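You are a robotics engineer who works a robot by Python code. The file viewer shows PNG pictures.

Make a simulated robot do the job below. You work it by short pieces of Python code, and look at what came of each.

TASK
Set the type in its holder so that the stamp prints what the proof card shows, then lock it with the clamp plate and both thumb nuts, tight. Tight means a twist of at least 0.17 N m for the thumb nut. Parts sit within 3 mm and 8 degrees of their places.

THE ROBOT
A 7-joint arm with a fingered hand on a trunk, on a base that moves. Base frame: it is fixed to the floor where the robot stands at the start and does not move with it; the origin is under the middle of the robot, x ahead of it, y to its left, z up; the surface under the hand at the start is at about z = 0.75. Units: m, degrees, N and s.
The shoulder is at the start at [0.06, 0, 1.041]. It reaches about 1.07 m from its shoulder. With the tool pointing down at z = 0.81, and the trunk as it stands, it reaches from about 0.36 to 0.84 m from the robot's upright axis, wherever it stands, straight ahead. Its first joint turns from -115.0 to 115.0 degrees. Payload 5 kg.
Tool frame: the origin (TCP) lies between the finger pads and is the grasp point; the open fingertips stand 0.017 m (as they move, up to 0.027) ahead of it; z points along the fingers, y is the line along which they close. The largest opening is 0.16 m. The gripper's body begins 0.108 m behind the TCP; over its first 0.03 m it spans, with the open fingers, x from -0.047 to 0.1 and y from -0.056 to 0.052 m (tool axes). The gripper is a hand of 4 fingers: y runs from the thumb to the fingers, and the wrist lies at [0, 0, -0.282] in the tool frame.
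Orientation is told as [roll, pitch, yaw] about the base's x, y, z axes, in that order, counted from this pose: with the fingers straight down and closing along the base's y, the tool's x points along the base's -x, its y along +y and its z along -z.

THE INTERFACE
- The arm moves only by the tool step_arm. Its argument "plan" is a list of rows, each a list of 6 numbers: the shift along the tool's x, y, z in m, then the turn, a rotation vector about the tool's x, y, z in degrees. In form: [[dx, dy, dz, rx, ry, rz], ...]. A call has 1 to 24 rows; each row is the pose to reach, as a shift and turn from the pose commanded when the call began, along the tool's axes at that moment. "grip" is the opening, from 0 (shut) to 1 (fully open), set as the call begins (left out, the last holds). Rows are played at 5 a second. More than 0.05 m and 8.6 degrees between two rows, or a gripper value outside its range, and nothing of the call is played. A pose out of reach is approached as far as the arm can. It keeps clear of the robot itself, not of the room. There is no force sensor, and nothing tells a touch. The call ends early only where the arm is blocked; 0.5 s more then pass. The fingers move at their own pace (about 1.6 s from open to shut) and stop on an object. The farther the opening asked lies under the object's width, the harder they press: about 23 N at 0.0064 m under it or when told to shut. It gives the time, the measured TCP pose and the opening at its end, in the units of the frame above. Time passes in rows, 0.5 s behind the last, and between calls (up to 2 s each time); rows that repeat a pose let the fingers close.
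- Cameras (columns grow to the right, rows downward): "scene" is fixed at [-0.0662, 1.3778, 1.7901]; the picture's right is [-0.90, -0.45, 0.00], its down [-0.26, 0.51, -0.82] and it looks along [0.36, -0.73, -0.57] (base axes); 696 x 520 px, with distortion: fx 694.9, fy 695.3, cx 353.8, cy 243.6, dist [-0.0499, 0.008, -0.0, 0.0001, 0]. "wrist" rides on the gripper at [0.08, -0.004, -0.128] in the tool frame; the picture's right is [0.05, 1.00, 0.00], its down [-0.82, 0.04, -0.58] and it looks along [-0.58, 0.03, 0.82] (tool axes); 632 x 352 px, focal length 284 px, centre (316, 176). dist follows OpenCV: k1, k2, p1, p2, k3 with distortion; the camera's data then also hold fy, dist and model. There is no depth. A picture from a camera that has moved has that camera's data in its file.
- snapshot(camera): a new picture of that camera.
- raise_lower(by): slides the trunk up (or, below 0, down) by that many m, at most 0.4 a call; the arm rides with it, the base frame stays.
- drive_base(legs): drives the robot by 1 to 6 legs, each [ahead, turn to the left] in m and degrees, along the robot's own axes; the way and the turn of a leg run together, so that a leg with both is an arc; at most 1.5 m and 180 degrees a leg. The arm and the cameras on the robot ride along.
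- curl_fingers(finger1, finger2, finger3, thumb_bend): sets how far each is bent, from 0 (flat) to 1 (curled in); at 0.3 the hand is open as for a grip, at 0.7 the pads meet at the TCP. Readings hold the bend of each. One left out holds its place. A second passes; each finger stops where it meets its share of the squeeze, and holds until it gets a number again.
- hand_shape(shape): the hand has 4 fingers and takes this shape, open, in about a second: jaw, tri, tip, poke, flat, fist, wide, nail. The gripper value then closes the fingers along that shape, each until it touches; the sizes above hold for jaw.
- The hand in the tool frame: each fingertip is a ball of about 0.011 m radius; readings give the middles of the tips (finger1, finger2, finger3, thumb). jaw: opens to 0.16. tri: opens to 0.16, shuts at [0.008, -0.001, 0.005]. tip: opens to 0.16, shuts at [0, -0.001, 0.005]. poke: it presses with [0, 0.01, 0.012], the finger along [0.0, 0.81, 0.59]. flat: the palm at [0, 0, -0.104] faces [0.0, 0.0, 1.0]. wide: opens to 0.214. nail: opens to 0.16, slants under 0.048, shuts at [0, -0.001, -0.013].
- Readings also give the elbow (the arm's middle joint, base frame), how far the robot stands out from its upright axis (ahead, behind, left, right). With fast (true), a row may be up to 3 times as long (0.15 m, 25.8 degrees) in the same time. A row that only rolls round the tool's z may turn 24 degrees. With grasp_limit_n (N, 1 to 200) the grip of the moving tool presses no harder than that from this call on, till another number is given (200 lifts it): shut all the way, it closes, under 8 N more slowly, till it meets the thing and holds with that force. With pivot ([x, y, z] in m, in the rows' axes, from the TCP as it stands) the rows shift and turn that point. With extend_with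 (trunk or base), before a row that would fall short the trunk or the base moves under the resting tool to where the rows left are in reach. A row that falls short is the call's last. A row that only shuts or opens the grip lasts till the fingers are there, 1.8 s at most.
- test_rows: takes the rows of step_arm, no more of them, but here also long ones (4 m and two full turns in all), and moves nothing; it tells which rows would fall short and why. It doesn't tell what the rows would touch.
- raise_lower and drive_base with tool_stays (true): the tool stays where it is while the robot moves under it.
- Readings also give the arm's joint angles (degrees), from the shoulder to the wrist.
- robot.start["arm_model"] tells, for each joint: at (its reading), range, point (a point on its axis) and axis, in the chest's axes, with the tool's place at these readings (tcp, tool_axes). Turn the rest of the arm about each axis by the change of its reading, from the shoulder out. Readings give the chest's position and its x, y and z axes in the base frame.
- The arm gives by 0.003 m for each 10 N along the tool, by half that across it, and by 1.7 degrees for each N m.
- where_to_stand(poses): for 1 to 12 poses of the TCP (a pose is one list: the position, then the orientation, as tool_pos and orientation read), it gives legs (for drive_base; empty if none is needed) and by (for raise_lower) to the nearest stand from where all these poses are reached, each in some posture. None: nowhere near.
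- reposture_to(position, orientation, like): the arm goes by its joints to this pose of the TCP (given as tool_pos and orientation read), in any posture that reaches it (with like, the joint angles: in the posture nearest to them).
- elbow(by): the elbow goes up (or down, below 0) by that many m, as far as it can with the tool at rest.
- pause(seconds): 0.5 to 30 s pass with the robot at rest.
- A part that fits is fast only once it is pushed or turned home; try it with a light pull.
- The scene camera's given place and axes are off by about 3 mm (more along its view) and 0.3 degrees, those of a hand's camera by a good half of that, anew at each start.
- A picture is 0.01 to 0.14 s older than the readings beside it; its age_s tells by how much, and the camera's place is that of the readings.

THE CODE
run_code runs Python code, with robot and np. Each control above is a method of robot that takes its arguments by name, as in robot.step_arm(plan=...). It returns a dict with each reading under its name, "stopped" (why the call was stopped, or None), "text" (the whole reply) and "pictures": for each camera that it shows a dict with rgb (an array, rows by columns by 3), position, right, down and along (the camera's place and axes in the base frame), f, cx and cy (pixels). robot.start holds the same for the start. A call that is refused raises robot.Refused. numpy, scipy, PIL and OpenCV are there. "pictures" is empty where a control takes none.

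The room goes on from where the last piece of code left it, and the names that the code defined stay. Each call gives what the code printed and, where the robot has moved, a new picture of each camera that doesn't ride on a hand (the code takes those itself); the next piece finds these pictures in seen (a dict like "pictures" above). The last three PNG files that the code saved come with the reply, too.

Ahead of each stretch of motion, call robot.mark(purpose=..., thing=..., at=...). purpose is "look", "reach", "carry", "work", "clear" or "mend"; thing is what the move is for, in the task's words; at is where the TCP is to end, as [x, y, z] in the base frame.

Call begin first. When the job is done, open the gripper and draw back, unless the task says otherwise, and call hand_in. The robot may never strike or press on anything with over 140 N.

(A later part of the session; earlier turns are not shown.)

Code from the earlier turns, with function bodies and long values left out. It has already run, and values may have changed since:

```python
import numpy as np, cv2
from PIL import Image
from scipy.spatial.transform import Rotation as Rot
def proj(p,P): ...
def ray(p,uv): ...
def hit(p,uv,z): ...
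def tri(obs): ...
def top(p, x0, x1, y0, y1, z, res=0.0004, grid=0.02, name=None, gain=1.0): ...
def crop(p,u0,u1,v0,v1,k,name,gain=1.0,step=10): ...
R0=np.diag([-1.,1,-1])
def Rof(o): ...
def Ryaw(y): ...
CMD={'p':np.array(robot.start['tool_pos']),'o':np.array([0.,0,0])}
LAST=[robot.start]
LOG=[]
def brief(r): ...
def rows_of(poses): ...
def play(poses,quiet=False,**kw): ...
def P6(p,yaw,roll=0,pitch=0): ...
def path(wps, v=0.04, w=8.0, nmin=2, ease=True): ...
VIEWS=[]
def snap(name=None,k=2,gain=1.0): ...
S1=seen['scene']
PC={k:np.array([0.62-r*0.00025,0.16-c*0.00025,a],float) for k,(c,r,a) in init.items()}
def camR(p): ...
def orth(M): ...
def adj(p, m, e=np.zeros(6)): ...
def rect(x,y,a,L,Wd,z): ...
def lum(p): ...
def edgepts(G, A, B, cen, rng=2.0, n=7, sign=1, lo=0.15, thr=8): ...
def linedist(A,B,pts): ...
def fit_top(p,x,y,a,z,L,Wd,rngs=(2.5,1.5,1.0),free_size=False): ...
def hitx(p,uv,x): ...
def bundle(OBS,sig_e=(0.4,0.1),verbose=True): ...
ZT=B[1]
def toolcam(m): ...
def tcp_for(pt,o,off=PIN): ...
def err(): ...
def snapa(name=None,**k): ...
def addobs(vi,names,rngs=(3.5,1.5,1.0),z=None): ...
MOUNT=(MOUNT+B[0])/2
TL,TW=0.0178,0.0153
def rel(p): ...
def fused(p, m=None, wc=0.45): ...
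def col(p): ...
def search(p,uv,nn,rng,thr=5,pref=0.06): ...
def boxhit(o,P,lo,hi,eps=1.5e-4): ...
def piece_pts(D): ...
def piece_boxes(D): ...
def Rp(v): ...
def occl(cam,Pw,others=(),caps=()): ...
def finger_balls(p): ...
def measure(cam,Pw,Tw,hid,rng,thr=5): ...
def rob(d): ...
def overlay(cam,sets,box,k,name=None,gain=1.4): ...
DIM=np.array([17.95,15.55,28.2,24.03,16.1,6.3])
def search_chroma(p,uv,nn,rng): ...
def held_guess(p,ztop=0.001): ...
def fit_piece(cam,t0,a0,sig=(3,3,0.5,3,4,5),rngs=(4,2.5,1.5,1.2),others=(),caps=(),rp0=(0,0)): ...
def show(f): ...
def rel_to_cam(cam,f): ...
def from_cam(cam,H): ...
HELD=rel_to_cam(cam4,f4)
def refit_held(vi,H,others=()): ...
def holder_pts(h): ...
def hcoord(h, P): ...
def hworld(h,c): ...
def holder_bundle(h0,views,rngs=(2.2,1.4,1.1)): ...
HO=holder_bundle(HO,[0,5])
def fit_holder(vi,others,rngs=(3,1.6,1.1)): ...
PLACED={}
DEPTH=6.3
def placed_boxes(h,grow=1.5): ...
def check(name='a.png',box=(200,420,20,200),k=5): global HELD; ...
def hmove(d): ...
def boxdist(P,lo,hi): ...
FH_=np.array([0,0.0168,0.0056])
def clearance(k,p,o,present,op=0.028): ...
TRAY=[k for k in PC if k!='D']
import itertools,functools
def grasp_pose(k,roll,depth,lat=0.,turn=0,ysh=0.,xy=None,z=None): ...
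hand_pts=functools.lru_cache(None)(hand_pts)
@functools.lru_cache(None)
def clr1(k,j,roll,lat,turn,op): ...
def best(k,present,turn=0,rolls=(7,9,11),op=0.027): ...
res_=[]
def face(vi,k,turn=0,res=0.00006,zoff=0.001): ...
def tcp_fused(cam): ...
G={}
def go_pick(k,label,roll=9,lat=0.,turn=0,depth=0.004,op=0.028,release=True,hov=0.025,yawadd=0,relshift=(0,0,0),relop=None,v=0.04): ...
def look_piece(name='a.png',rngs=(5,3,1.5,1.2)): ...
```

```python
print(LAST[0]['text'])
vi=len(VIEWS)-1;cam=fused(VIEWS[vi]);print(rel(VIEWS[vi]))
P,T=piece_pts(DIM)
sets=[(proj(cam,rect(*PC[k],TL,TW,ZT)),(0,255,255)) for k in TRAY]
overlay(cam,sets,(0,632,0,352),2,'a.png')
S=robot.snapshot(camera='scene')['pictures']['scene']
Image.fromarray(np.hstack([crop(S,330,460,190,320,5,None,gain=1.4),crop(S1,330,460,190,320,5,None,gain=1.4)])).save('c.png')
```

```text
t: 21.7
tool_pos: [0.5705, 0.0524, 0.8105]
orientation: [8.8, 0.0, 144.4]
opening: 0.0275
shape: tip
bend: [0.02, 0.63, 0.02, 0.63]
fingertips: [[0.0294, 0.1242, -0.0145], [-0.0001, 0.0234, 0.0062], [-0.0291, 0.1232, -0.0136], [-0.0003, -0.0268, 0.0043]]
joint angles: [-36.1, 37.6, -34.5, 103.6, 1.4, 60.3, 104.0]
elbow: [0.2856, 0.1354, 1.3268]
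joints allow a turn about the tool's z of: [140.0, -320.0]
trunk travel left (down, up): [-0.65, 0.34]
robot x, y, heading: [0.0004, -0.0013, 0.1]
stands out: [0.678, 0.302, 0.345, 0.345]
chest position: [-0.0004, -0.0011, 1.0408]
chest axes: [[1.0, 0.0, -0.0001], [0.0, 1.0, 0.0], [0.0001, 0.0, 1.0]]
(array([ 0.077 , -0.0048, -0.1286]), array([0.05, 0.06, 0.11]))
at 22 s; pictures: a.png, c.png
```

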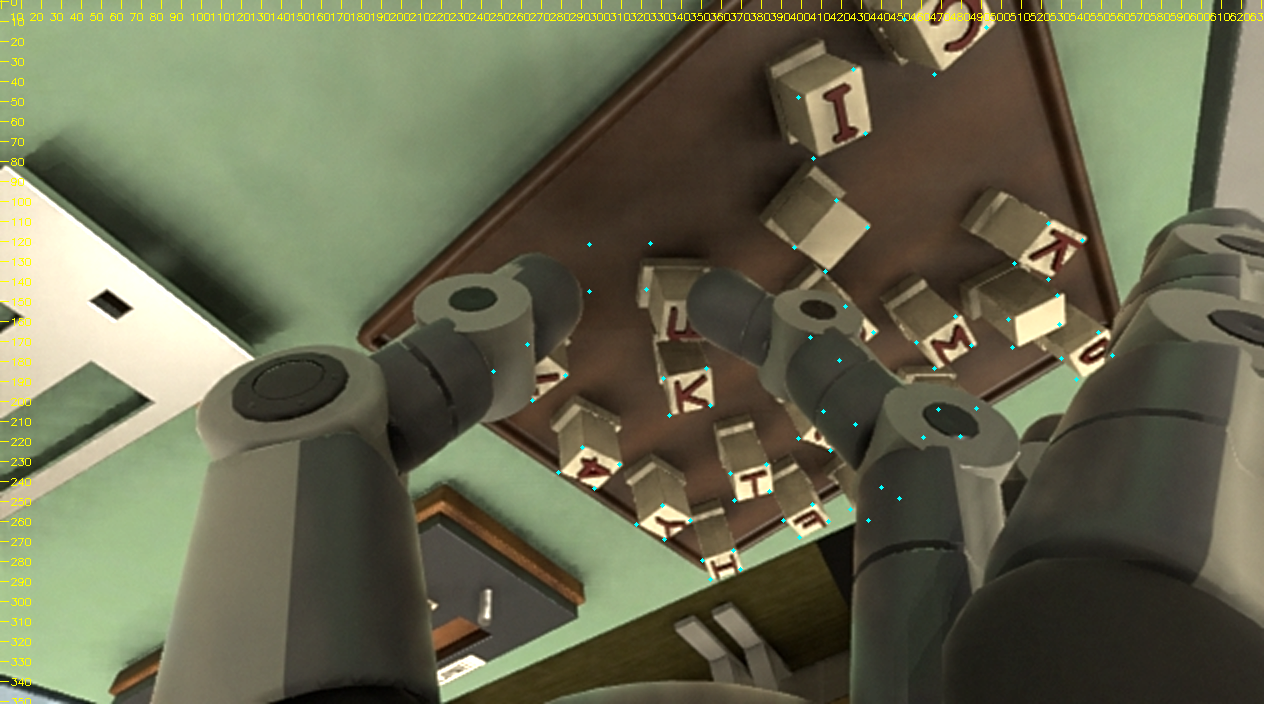

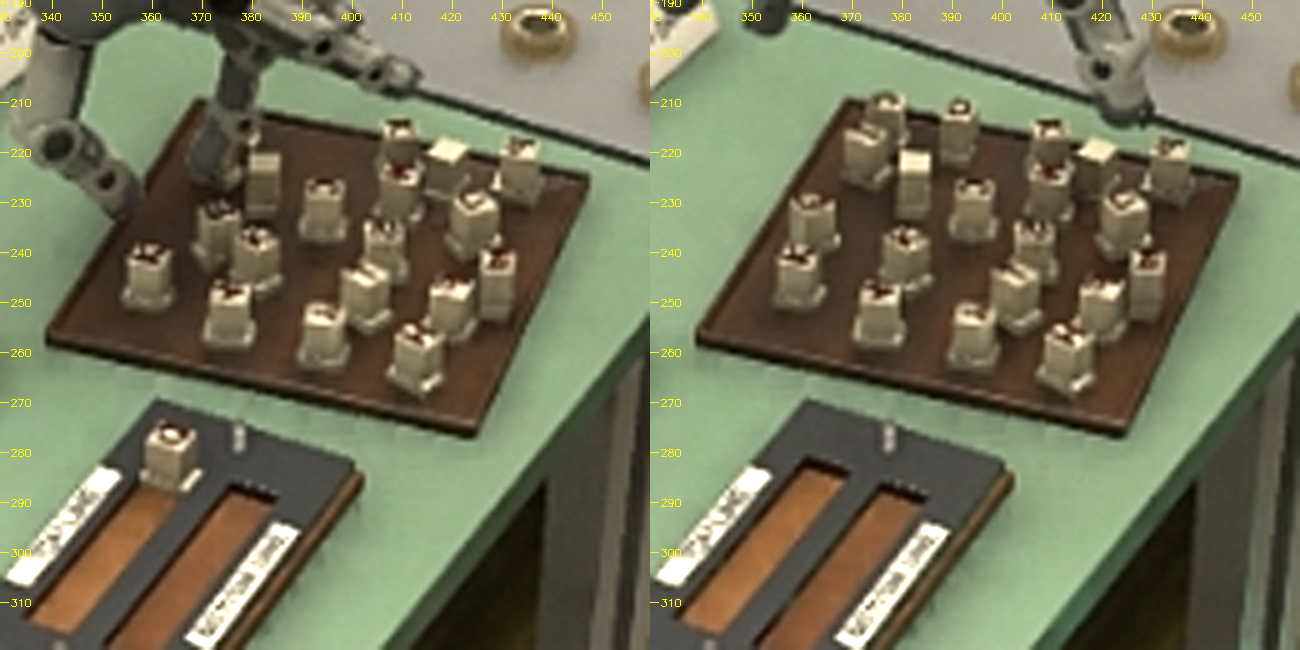

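```python
ims=[]
for v in (5,8):
    c_=fused(VIEWS[v]);ims.append(overlay(c_,[(proj(c_,rect(*PC[k],TL,TW,ZT)),(0,255,255)) for k in TRAY],(200,440,220,352),5))
Image.fromarray(np.vstack(ims)).save('a.png')
top(cam,0.49,0.61,-0.03,0.12,ZT,res=0.00015,name='b.png',gain=1.4,grid=0.01)
for l in LOG[-2:]: print(l[0],l[1],l[2][:420])
```

```text
[0.47846132 0.23241163 0.7939    ] [  3.5    0.   -91.45] t: 16.3
tool_pos: [0.4784, 0.2334, 0.7951]
orientation: [3.4, -0.1, -91.5]
opening: 0.0146
shape: tip
bend: [0.18, 0.67, 0.18, 0.66]
fingertips: [[0.0295, 0.1031, 0.0021], [0.0011, 0.0166, 0.0054], [-0.0304, 0.103, 0.0014], [0.0005, -0.02, 0.0044]]
joint angles: [-32.3, 25.7, -2.5, 118.8, -11.2, 37.9, 23.1]
elbow: [0.234, 0.1051, 1.3718]
joints allow a turn about the tool's z of: [240.0, -230.0]
trunk travel left (do
[0.57041018 0.05362251 0.80921015] [   9.            0.         -215.37440274] t: 21.7
tool_pos: [0.5705, 0.0524, 0.8105]
orientation: [8.8, 0.0, 144.4]
opening: 0.0275
shape: tip
bend: [0.02, 0.63, 0.02, 0.63]
fingertips: [[0.0294, 0.1242, -0.0145], [-0.0001, 0.0234, 0.0062], [-0.0291, 0.1232, -0.0136], [-0.0003, -0.0268, 0.0043]]
joint angles: [-36.1, 37.6, -34.5, 103.6, 1.4, 60.3, 104.0]
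elbow: [0.2856, 0.1354, 1.3268]
joints allow a turn about the tool's z of: [140.0, -320.0]
trunk travel l
at 22 s; pictures: a.png, b.png
```

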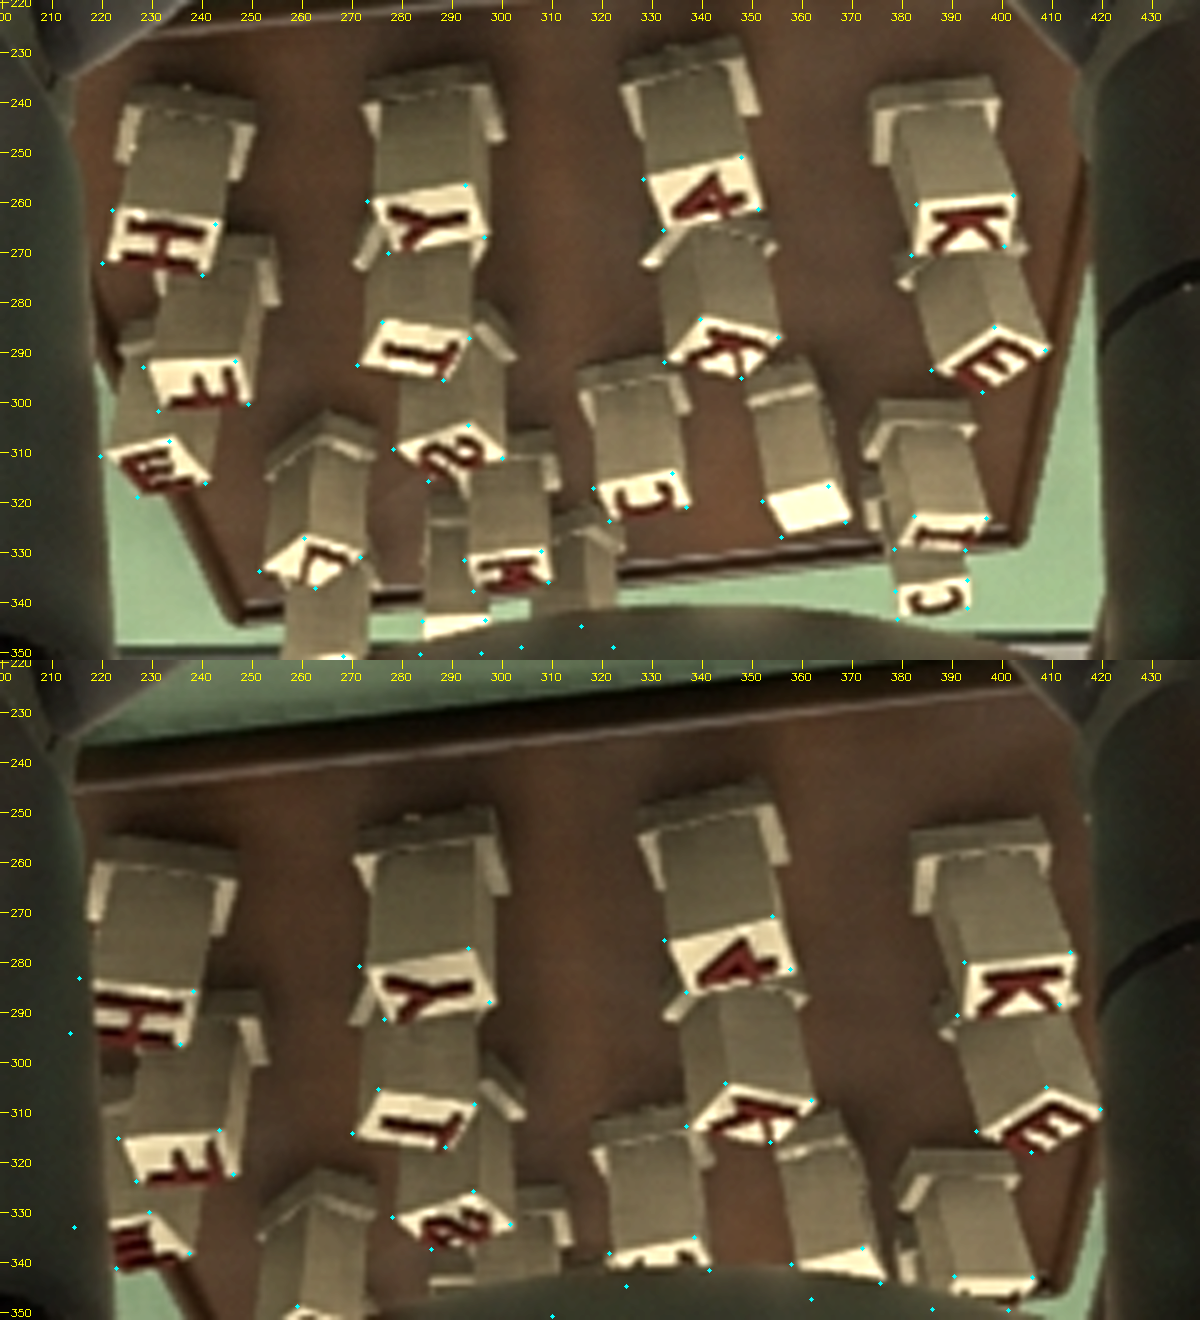

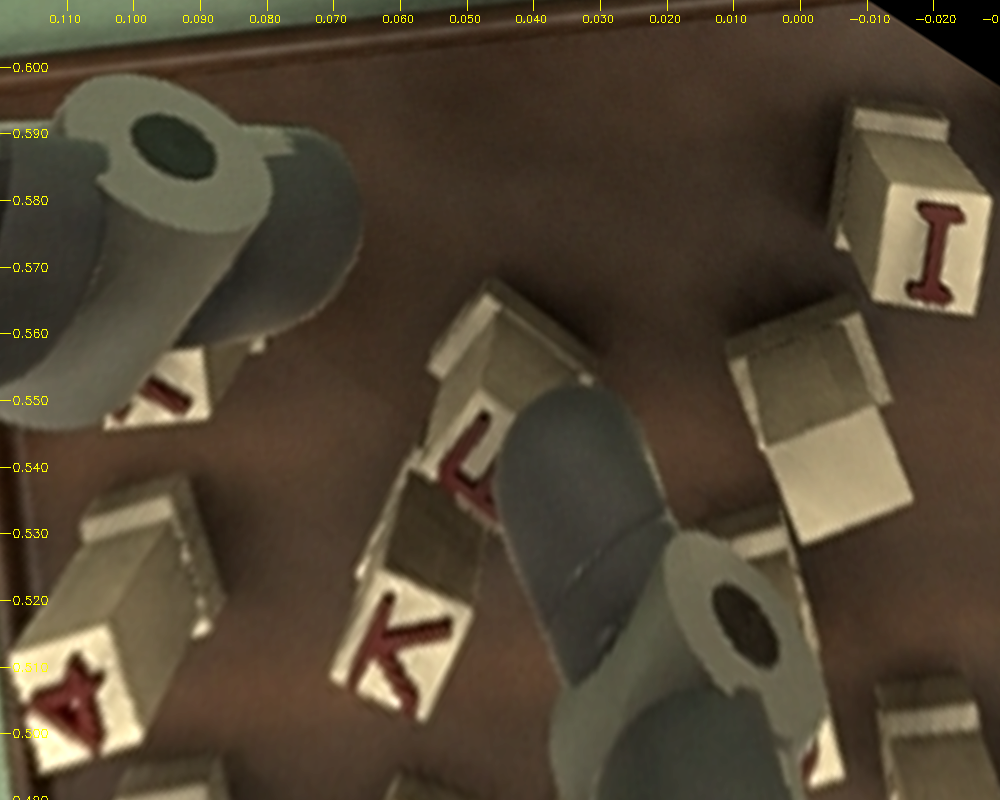

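```python
PC['E1']=np.array([0.5415,0.0435,235.])
look_piece(rngs=(4,2.5,1.5,1.2))
f=G['f'];f=fit_piece(fused(VIEWS[-1]),f['t'],f['e'][2],sig=(3,3,0.01,0.01,0.01,8),rngs=(2.5,1.5,1.2),caps=finger_balls(VIEWS[-1]));print(show(f))
PC['E1']=np.r_[f['t'][:2],f['e'][2]]
for roll in (7,9,11):
    for lat in (-0.002,0,0.002):
        p,o=grasp_pose('E1',roll,0.004,lat);print(roll,lat,clearance('E1',p,o,TRAY))
for k in ('I','B1','K2','4','K3','M'):
    f_=fit_piece(fused(VIEWS[-1]),np.r_[PC[k][:2],ZT],PC[k][2],sig=(3,3,0.01,0.01,0.01,2),caps=finger_balls(VIEWS[-1]));print(k,np.round((f_['t'][:2]-PC[k][:2])*1e3,1),f_['n'],round(f_['med'],2))
crop(S,345,390,260,305,20,'c.png',gain=1.4)
```

```text
E1 seen-map [-0.7  1.9] -1.2 n 60 med 0.21 to go [-28.1  -8.1 -26.4] tool [-18.2  18.6  29.6] tcp-cmd [-1.3  0.1  1.4]
top [540.7  45.5 785.3] foot [540.7  45.5 757.1] e [  0.    0.  232.7] n 59 med 0.19
7 -0.002 (np.float64(0.0004), 'K1')
7 0 (np.float64(0.0007), 'K1')
7 0.002 (np.float64(0.0009), 'M')
9 -0.002 (np.float64(-0.0013), 'K1')
9 0 (np.float64(-0.0003), 'K1')
9 0.002 (np.float64(0.0007), 'K1')
11 -0.002 (np.float64(-0.0016), 'K1')
11 0 (np.float64(-0.0016), 'K1')
11 0.002 (np.float64(-0.0009), 'K1')
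I [-0.4 -1.8] 86 0.21
B1 [-0.1 -1. ] 102 0.2
K2 [-0.7 -1.2] 72 0.19
4 [-0.4 -1. ] 91 0.2
K3 [ 0.7 -1.3] 85 0.2
M [-0.6 -1.9] 56 0.17
at 22 s; pictures: a.png, c.png
```

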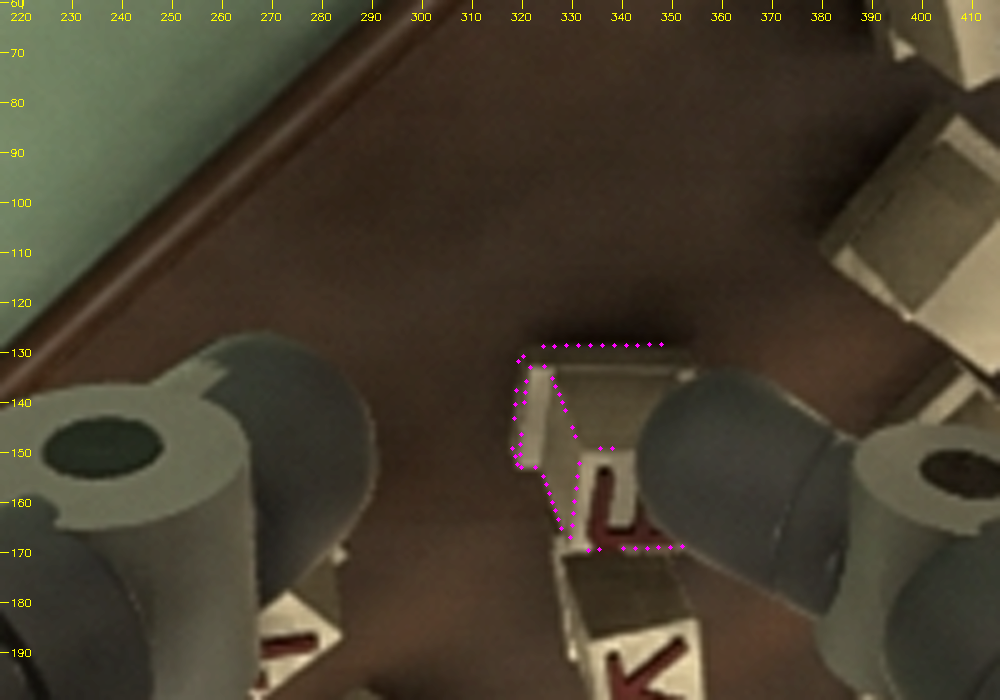

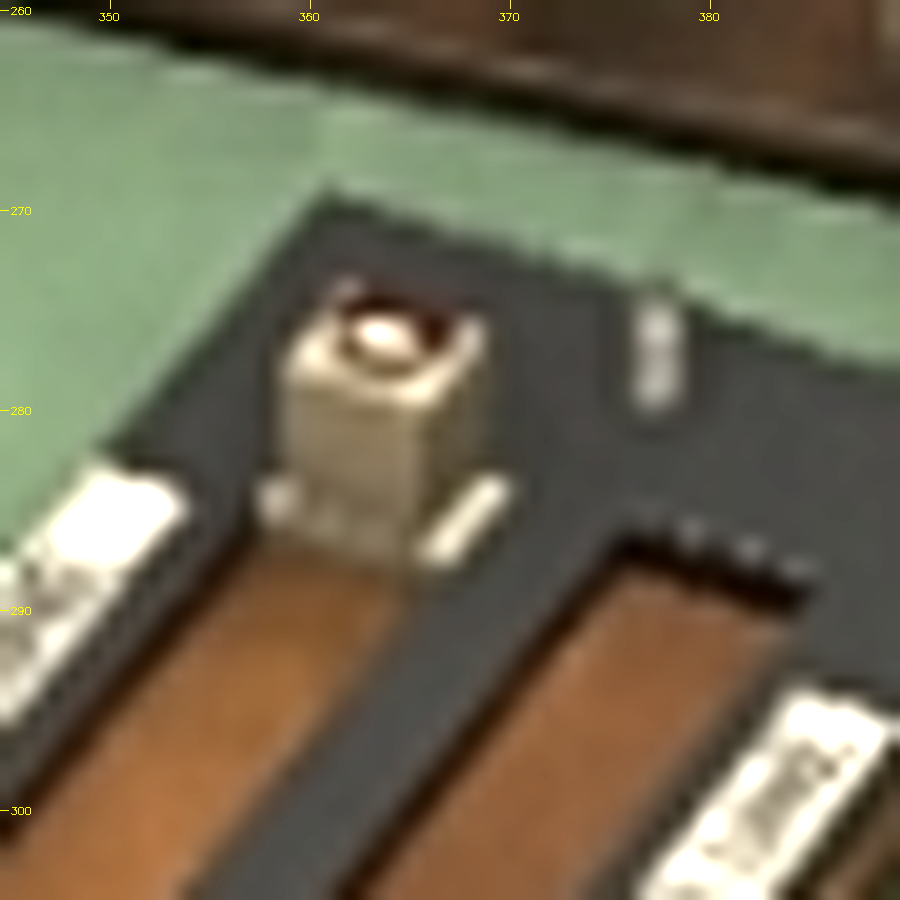

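```python
PC['E1']=np.array([0.5411,0.0468,233.])
G.update(roll=7.5,lat=0.001,depth=0.0037)
p,o=grasp_pose('E1',G['roll'],G['depth'],G['lat']);G['o']=o
robot.mark(purpose='reach',thing='type E',at=[float(x) for x in p])
p0=CMD['p'].copy()
r=play(path([np.r_[(p0[:2]+p[:2])/2,p0[2]+0.004,(o+CMD['o'])/2],np.r_[p+[0,0,0.022],o]],v=0.014))
look_piece();print(rel(VIEWS[-1]))
```

```text
t 22.6 pos [0.5419, 0.0473, 0.8069] ori [7.8, 0.1, 143.2] open 0.0275 stop None | cmd [0.542  0.0463 0.807 ] [   7.5    0.  -217. ]
   tips [[0.0294, 0.1242, -0.0145], [-0.0001, 0.0234, 0.0062], [-0.0291, 0.1232, -0.0136], [-0.0003, -0.0268, 0.0043]] J [-37.2, 34.3, -35.2, 109.9, 3.1, 55.8, 105.2]
E1 seen-map [-0.6 -1.4] -0.7 n 83 med 0.19 to go [ -0.3  -2.4 -22. ] tool [ 1.1 -0.9 22. ] tcp-cmd [-0.3  1.  -0. ]
(array([ 0.0807, -0.0037, -0.1285]), array([ 0.15, -0.06, -0.03]))
at 23 s; pictures: scene, a.png
```

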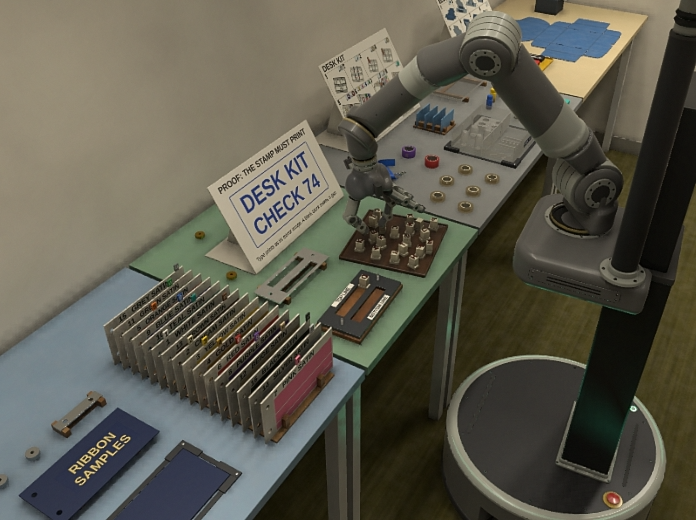

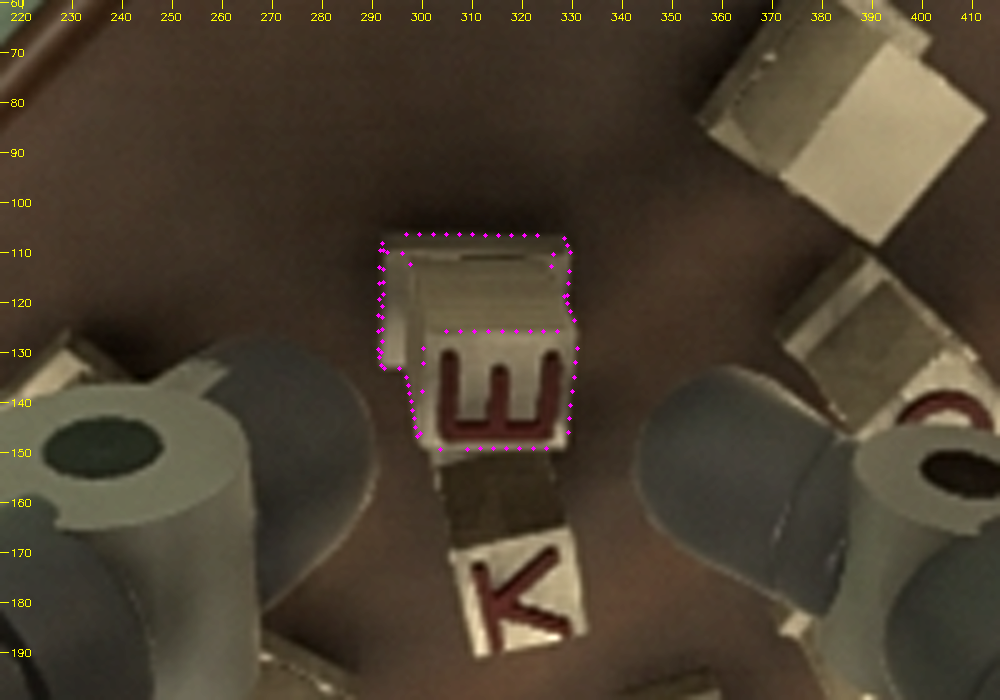

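```python
def descend():
    o=CMD['o'].copy();o[2]+=np.clip((G['f']['e'][2]-PC[G['k']][2]+180)%360-180,-3,3)*0.6
    p0=CMD['p'].copy();d=G['d'].copy();c=p0+d
    pl=[np.r_[p0+d*[1,1,0.35],o],np.r_[p0+d*[1,1,0.75],o],np.r_[p0+d*[1,1,0.95],o],np.r_[c,o]]
    play(pl,quiet=True)
    look_piece(None,rngs=(3.5,2,1.5,1.2))
    return np.abs(G['d']).max()<0.0025
def close(force=8,name='a.png'):
    global HELD
    k=G['k'];r=play([np.r_[CMD['p'],CMD['o']]]*1,grip=0.0,grasp_limit_n=force)
    snap();vi=len(VIEWS)-1;col(VIEWS[vi]);cam=fused(VIEWS[vi]);fp=G['f']
    tcp,Rt=tcp_fused(cam)
    # start from where the piece stood, centred between the pads
    mid=tcp+Rt@((VIEWS[vi]['tips'][1]+VIEWS[vi]['tips'][3])/2*[0,1,1]+[0,0.00125,0]);t0=fp['t'].copy()
    oth=[(np.r_[PC[j][:2],ZT],Rp([0,0,PC[j][2]]),piece_boxes(DIM+1)) for j in TRAY if j!=k]
    best=None
    for s in (0,0.0012,-0.0012):
        f=fit_piece(cam,t0+Rt[:,1]*s*[1,1,0],fp['e'][2],sig=(1.5,1.5,0.3,1.5,1.5,1.0),rngs=(2.5,1.5,1.2),others=oth,caps=finger_balls(VIEWS[vi]))
        if best is None or f['n']/(f['med']+0.3)>best['n']/(best['med']+0.3): best=f
    f=best;HELD=rel_to_cam(cam,f);G['held']=G['label'];G['fheld']=f
    G['footT']=Rt.T@(f['foot']-tcp);G['RT']=Rt.T@Rp(f['e'])
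    fc=tcp+Rt@FH_
    print('held',show(f),'foot in tool',np.round(G['footT']*1e3,1),'finger depth %.1f'%((f['t'][2]-fc[2])*1e3))
    if k in TRAY: TRAY.remove(k)
    if name: overlay(cam,[(f['uv'],(255,0,255))],(256,376,100,190),8,name)
if descend(): close()
```

```text
E1 seen-map [ 0.5 -1.3] -0.8 n 87 med 0.19 to go [0.4 0.5 1.1] tool [ 0.  -0.5 -1.2] tcp-cmd [ 0.5  0.6 -1.2]
t 24.9 pos [0.5428, 0.0439, 0.7831] ori [7.9, 0.2, 142.7] open 0.0149 stop None | cmd [0.5417 0.0439 0.785 ] [   7.5    0.  -217.4]
   tips [[0.0297, 0.1208, -0.0121], [-0.0002, 0.0173, 0.0059], [-0.03, 0.1209, -0.0126], [-0.0009, -0.0202, 0.004]] J [-36.0, 36.7, -34.1, 110.2, 5.7, 52.9, 105.1]
held top [541.1  45.6 785.4] foot [540.5  44.4 757.3] e [  0.7  -2.6 231.9] n 58 med 0.21 foot in tool [-1.3 -2.4 26.6] finger depth 4.8
at 25 s; pictures: scene, a.png
```

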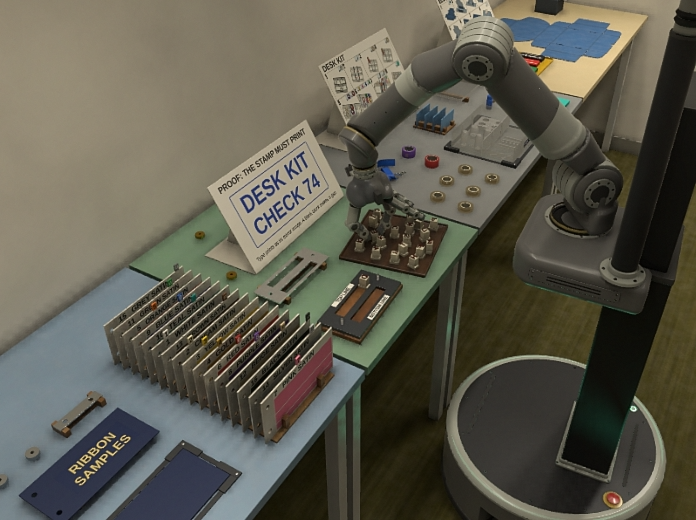

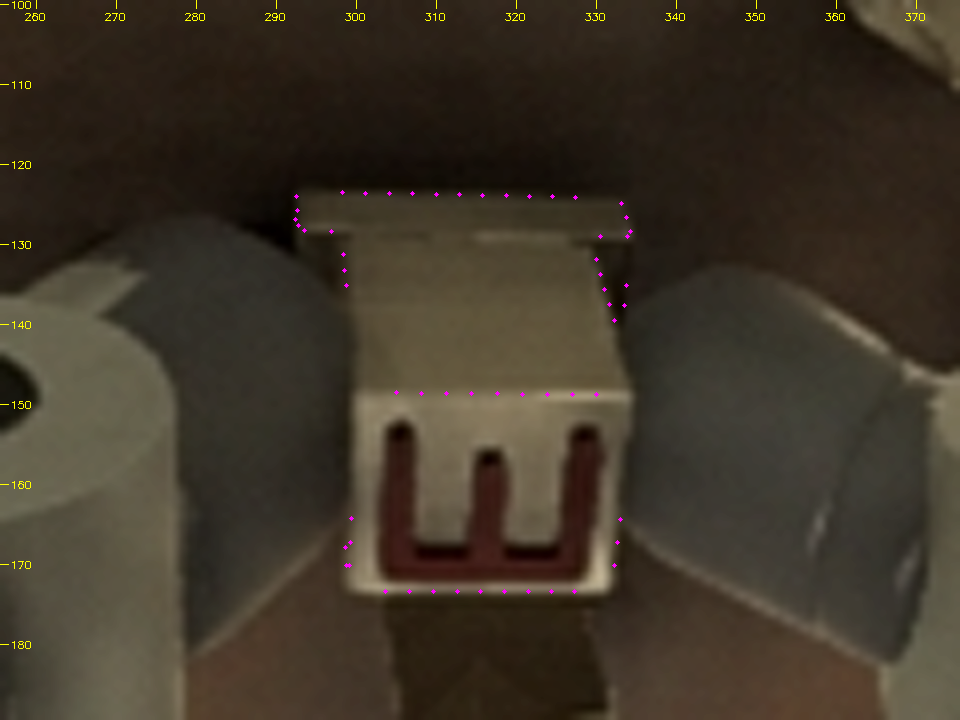

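```python
def place_pose(across,along,height,turn=0,fixtilt=1.0):
    Rd=Rp([0,0,HO[2]+turn]);Rt=Rd@G['RT'].T
    o=Rot.from_matrix(Rt@R0).as_euler('xyz',degrees=True);o[1]*=fixtilt
    if o[2]>95: o[2]-=360
    return hworld(HO,[across,along,height])-Rof(o)@G['footT'],o
def carry(across,along,height=6.5,turn=0,v=0.04):
    p,o=place_pose(across,along,height,turn);G.update(across=across,along=along)
    p=p-np.array([0,0.0007,-0.0008])
    p0=CMD['p'].copy();o0=CMD['o'].copy();top_=0.842
    d=p-p0;d[2]=0;u=d/np.linalg.norm(d)
    w=[np.r_[p0+[0,0,0.034],o0],np.r_[p0[:2]+u[:2]*0.03,top_,o0+(o-o0)*0.12],np.r_[p[:2]-u[:2]*0.018,top_+0.002,o0+(o-o0)*0.95],np.r_[p+[0,0.001,0.024],o],np.r_[p,o]]
    pl=path(w,v=v,w=8.3)
    # slower last steps
    pl=pl[:-1]+[np.r_[p+[0,0,0.002],o],pl[-1]] if np.linalg.norm(pl[-2][:3]-p)>0.008 else pl
    tr=robot.test_rows(plan=rows_of(pl[:24]))['text'].split('\n')[0]
    if 'every row is in reach' not in tr: print(tr);return
    robot.mark(purpose='carry',thing=G['label'],at=[float(x) for x in p-[0,0,(height+DEPTH)*1e-3]])
    print(len(pl),'rows',np.round(o,1));play(pl)
    return check2()
def refit_held(vi,H,others=(),loose=1.0):
    cam=fused(VIEWS[vi]);t,e=from_cam(cam,H);best=None
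    Rt=tcp_fused(cam)[1];piv=t+np.array([0,0,-0.005])
    for da in (0,1.5,-1.5):
      for db in (0,2,-2):
        dR=Rot.from_rotvec(Rt[:,0]*da+Rt[:,1]*db,degrees=True).as_matrix()
        t1=piv+dR@(t-piv);e1=Rot.from_matrix(dR@Rp(e)).as_euler('xyz',degrees=True)
        f=fit_piece(cam,t1,e1[2],sig=np.array((0.35,0.45,0.3,1.0,0.8,0.7))*loose,rngs=(1.6,1.0),caps=finger_balls(VIEWS[vi]),rp0=e1[:2],others=others)
        f['score']=f['n']/(f['med']+0.35)*(1.0 if da==0 and db==0 else 0.93)
        if best is None or f['score']>best['score']: best=f
    return best,t,e
def check2(name='a.png',box=(250,380,85,195),k=8):
    global HELD
    c,f,h=check(name,box,k);cam=fused(VIEWS[-1]);HELD=rel_to_cam(cam,f);G.update(c=c,fh=f,h=h)
    return c
c=carry(19.95,-57.1+16+4)
```

```text
20 rows [  5.2  -0.4 -90.6]
t 29.4 pos [0.4781, 0.257, 0.8028] ori [5.2, -0.5, -90.7] open 0.0147 stop None | cmd [0.4788 0.2553 0.805 ] [  5.2  -0.4 -90.6]
   tips [[0.0302, 0.095, 0.0036], [-0.0002, 0.0173, 0.0059], [-0.0295, 0.0961, 0.004], [-0.0009, -0.0202, 0.004]] J [-37.3, 25.5, -4.7, 117.5, -12.1, 38.3, 25.9]
view 14 foot [ 19.52 -37.17   5.66] (prior [ 19.37 -36.86   5.71] ) top [ 19.62 -36.76  33.85] e [-0.8  0.2 -0.1] med 0.10 holder [-0.58  0.26  0.05  0.11] tcp-cmd [-0.11  1.44 -2.29]
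at 29 s; pictures: scene, a.png
```

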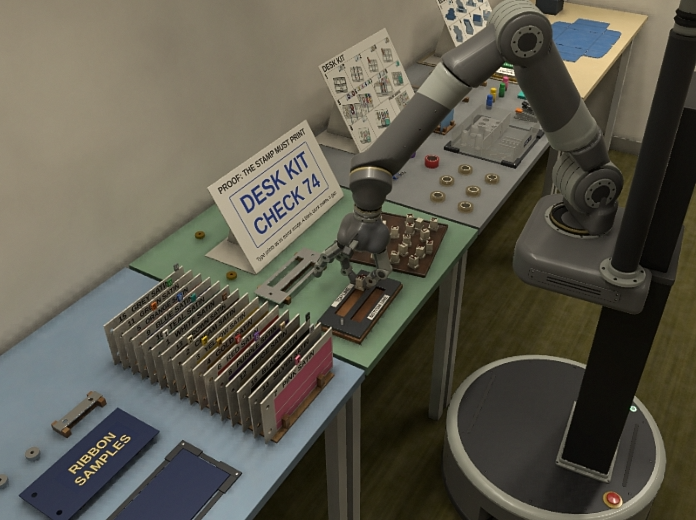

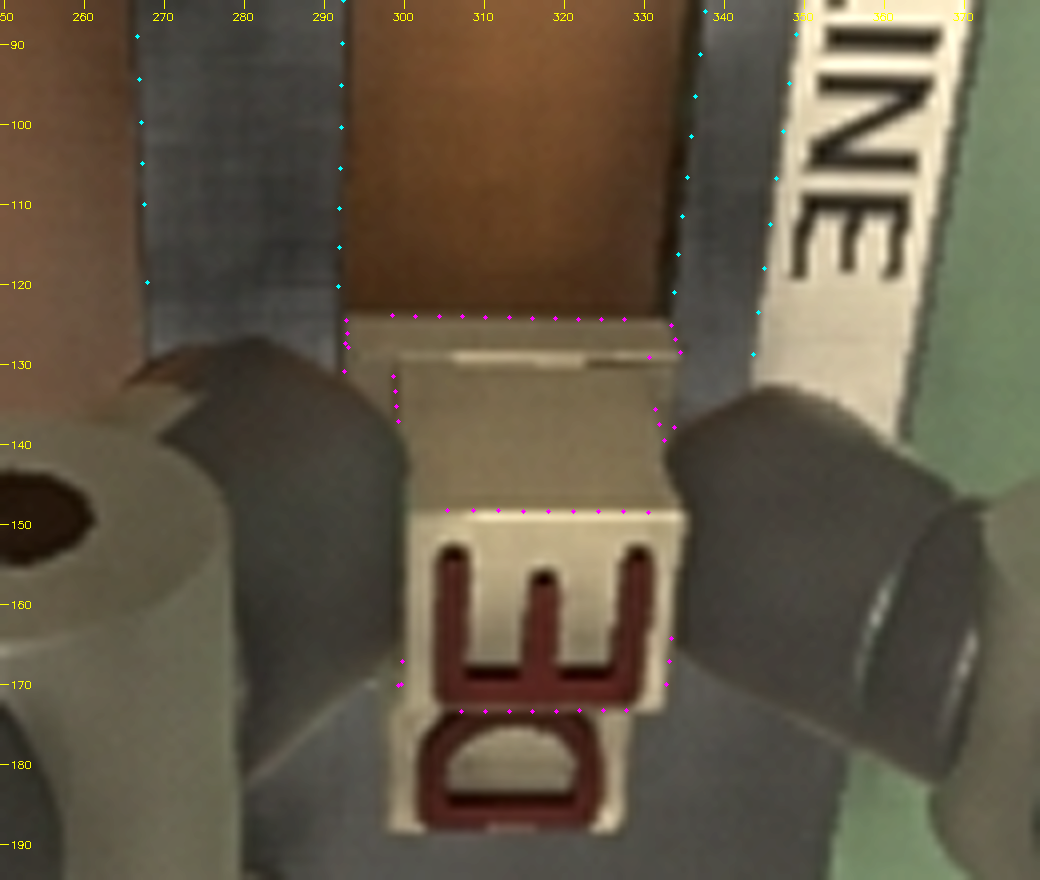

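```python
def insert(to=-3.2,along=None,gain=1.0):
    c=G['c'];p0=CMD['p'].copy();o=CMD['o'];dx=(G['across']-c[0])*gain;dz=to-c[2];dy=0 if along is None else along-c[1]
    n1=min(2.0,max(0.5,c[2]-2.5))
    pl=[np.r_[p0+hmove(d),o] for d in ([dx,dy,-n1],[dx,dy,-n1+(dz+n1)*0.5],[dx,dy,dz-0.4])]
    play(pl,quiet=True);c=check2()
    f=G['fh'];ok=c[2]<-1.5 and abs(c[0]-G['across'])<1.1 and abs(f['e'][1])<4 and abs(f['e'][0])<4
    print('inside' if ok else 'NOT SURE');return ok
def seat(along,to=-5.2,over=0.7):
    c=G['c'];p0=CMD['p'].copy();o=CMD['o'];dy=along-c[1]-over;dz=min(0,to-c[2]);dx=np.clip(G['across']-c[0],-0.5,0.5)*0.6
    pl=[np.r_[p0+hmove(d),o] for d in ([dx,dy*0.65,dz*0.3],[dx,dy,dz])]
    play(pl,quiet=True);c=check2()
    PLACED[G['k']]=(c[0],c[1]);return c
if insert(): seat(-41.1)
```

```text
view 15 foot [ 20.16 -36.88  -2.75] (prior [ 20.24 -36.74  -2.82] ) top [ 20.34 -36.34  25.44] e [-1.1  0.4  0.4] med 0.21 holder [ 0.31 -0.81 -0.1   0.53] tcp-cmd [-0.73  1.78 -1.46]
inside
view 16 foot [ 20.12 -40.84  -5.17] (prior [ 20.18 -41.46  -5.06] ) top [ 20.45 -40.89  23.03] e [0.1 0.7 0.4] med 0.18 holder [-0.01 -0.4  -0.06  0.01] tcp-cmd [-0.49  1.76 -1.29]
at 31 s; pictures: scene, a.png
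```

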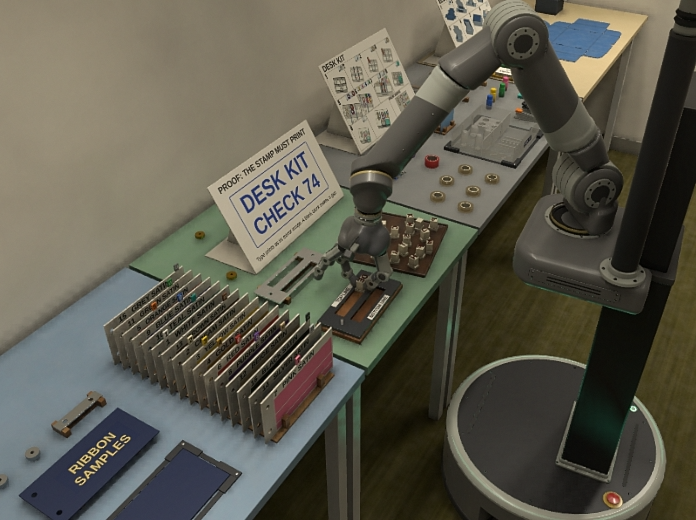

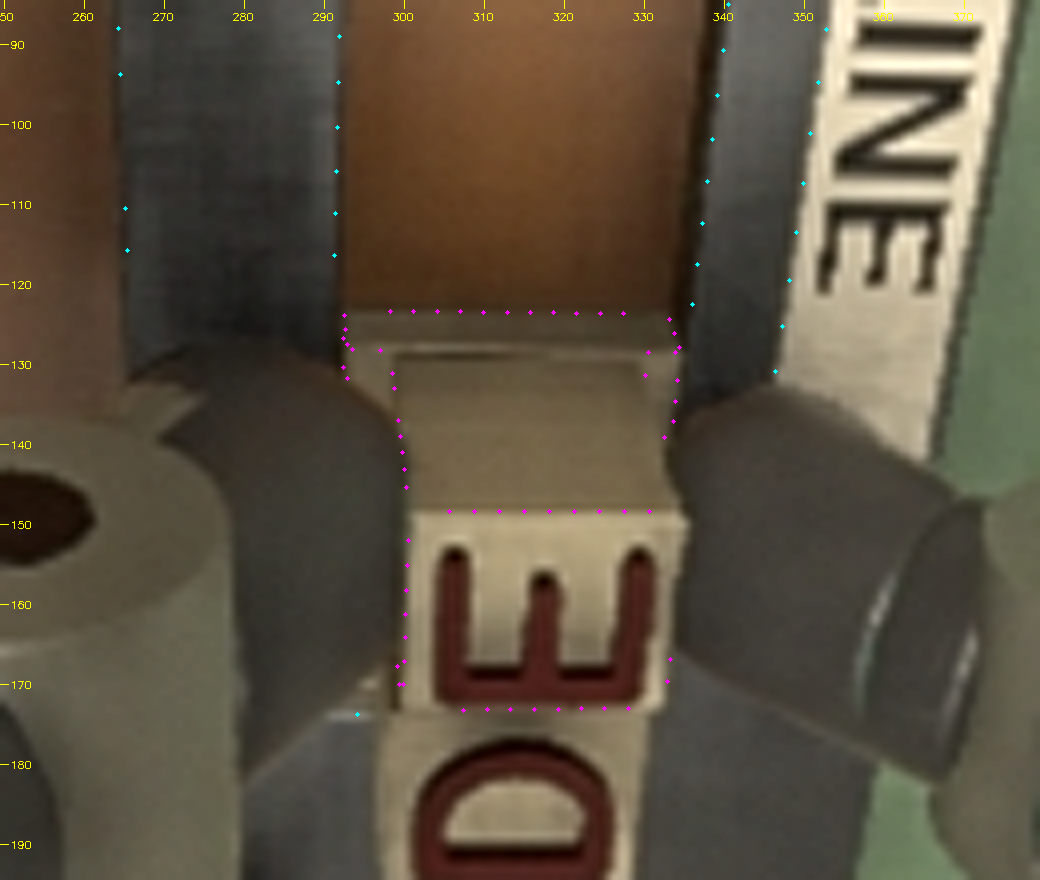

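```python
clr1.cache_clear()
def table(k,turns=(0,),op=0.027):
    for t in turns:
        for roll in (5,7,9,11):
            print(k,t,roll,[('%.1f %s'%(d*1e3,j)) for d,j in (clearance(k,*grasp_pose(k,roll,0.004,lat,t),TRAY,op) for lat in (-0.0025,-0.00125,0,0.00125,0.0025))])
table('S')
go_pick('S','type S',roll=8,lat=0.0018,op=0.027,hov=0.027)
```

```text
S 0 5 ['0.8 7', '1.1 7', '2.0 7', '2.7 7', '3.2 7']
S 0 7 ['0.2 7', '0.5 7', '0.5 7', '0.8 7', '1.9 7']
S 0 9 ['-1.7 7', '-1.4 7', '-0.4 7', '0.7 7', '1.3 E2']
S 0 11 ['-2.0 7', '-1.5 7', '-0.4 7', '0.8 7', '0.8 E2']
t 34.8 pos [0.4579, 0.0302, 0.8088] ori [8.1, 0.2, -62.7] open 0.0264 stop None | cmd [0.4577 0.0281 0.8115] [  8.    0.  -62.7]
   tips [[0.029, 0.1249, -0.015], [0.0003, 0.0239, 0.0054], [-0.0303, 0.1248, -0.0149], [-0.0002, -0.0258, 0.0038]] J [-2.1, 13.7, -0.5, 135.9, 2.7, 27.1, -41.0]
S seen-map [0.  0.2] 0.0 n 88 med 0.20 to go [ -0.1  -1.9 -24.7] tool [-1.8 -4.4 24.3] tcp-cmd [ 0.1  2.1 -2.3]
at 35 s; pictures: scene, a.png
```

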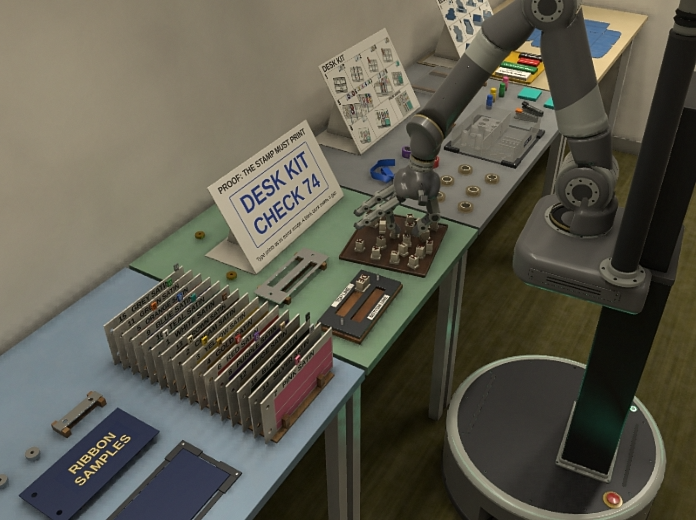

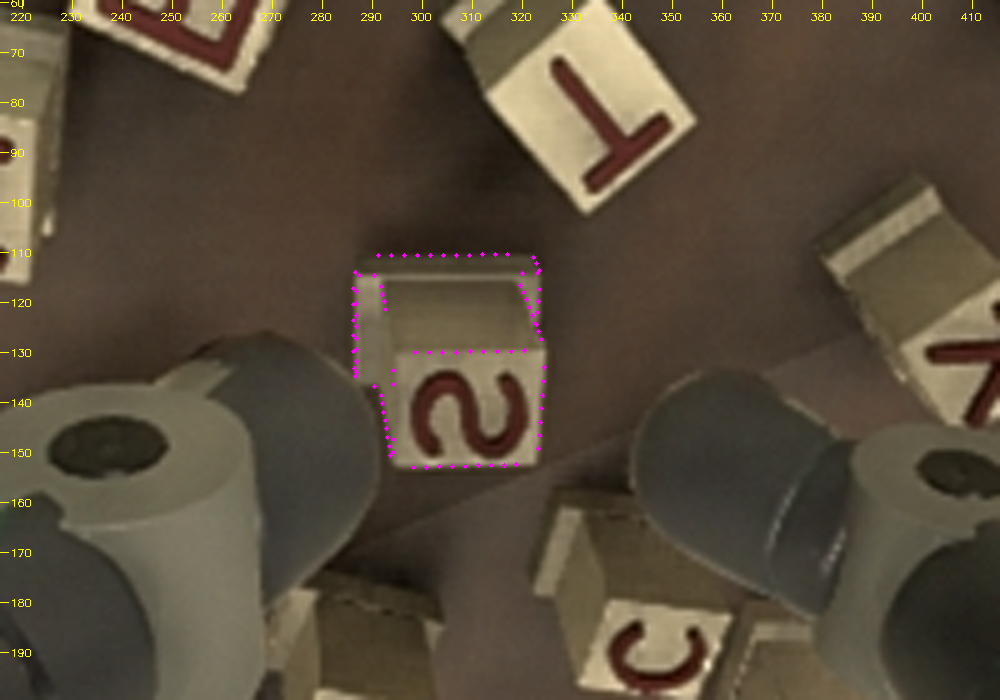

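```python
if descend():
    close(name='b.png')
    if 0.012<LAST[0]['opening']<0.019: c=carry(19.95,PLACED['E1'][1]+16+4)
```

```text
S seen-map [ 0.5 -1.2] -0.2 n 91 med 0.12 to go [ 0.6  0.9 -1.1] tool [0.5 0.8 1.2] tcp-cmd [ 0.1 -0.2 -1.2]
t 36.9 pos [0.458, 0.0257, 0.7855] ori [8.1, 0.2, -62.7] open 0.0141 stop None | cmd [0.4576 0.0261 0.7868] [  8.    0.  -62.7]
   tips [[0.0297, 0.12, -0.0107], [0.0005, 0.0165, 0.0065], [-0.03, 0.1204, -0.0112], [0.0003, -0.0194, 0.0048]] J [-0.9, 17.2, 0.3, 136.4, 5.1, 22.5, -41.6]
held top [458.6  24.9 785.4] foot [459.4  25.3 757.2] e [-0.1 -1.8 27. ] n 50 med 0.12 foot in tool [-1.4 -2.8 28.5] finger depth 2.8
11 rows [  6.2   0.2 -91.2]
t 39.6 pos [0.4788, 0.2722, 0.8059] ori [6.1, 0.4, -91.2] open 0.014 stop None | cmd [0.4789 0.2713 0.8069] [  6.2   0.2 -91.2]
   tips [[0.0308, 0.1059, -0.0003], [0.0005, 0.0165, 0.0065], [-0.0301, 0.0967, 0.004], [0.0003, -0.0194, 0.0048]] J [-37.5, 25.4, -3.0, 117.0, -13.5, 37.7, 29.5]
view 20 foot [ 19.66 -20.59   7.03] (prior [ 18.97 -20.42   6.92] ) top [ 19.14 -20.58  35.23] e [-0.  -1.1  0.2] med 0.14 holder [ 0.19 -0.25  0.05 -0.34] tcp-cmd [-0.29  1.11 -0.7 ]
at 40 s; pictures: scene, b.png, a.png
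```

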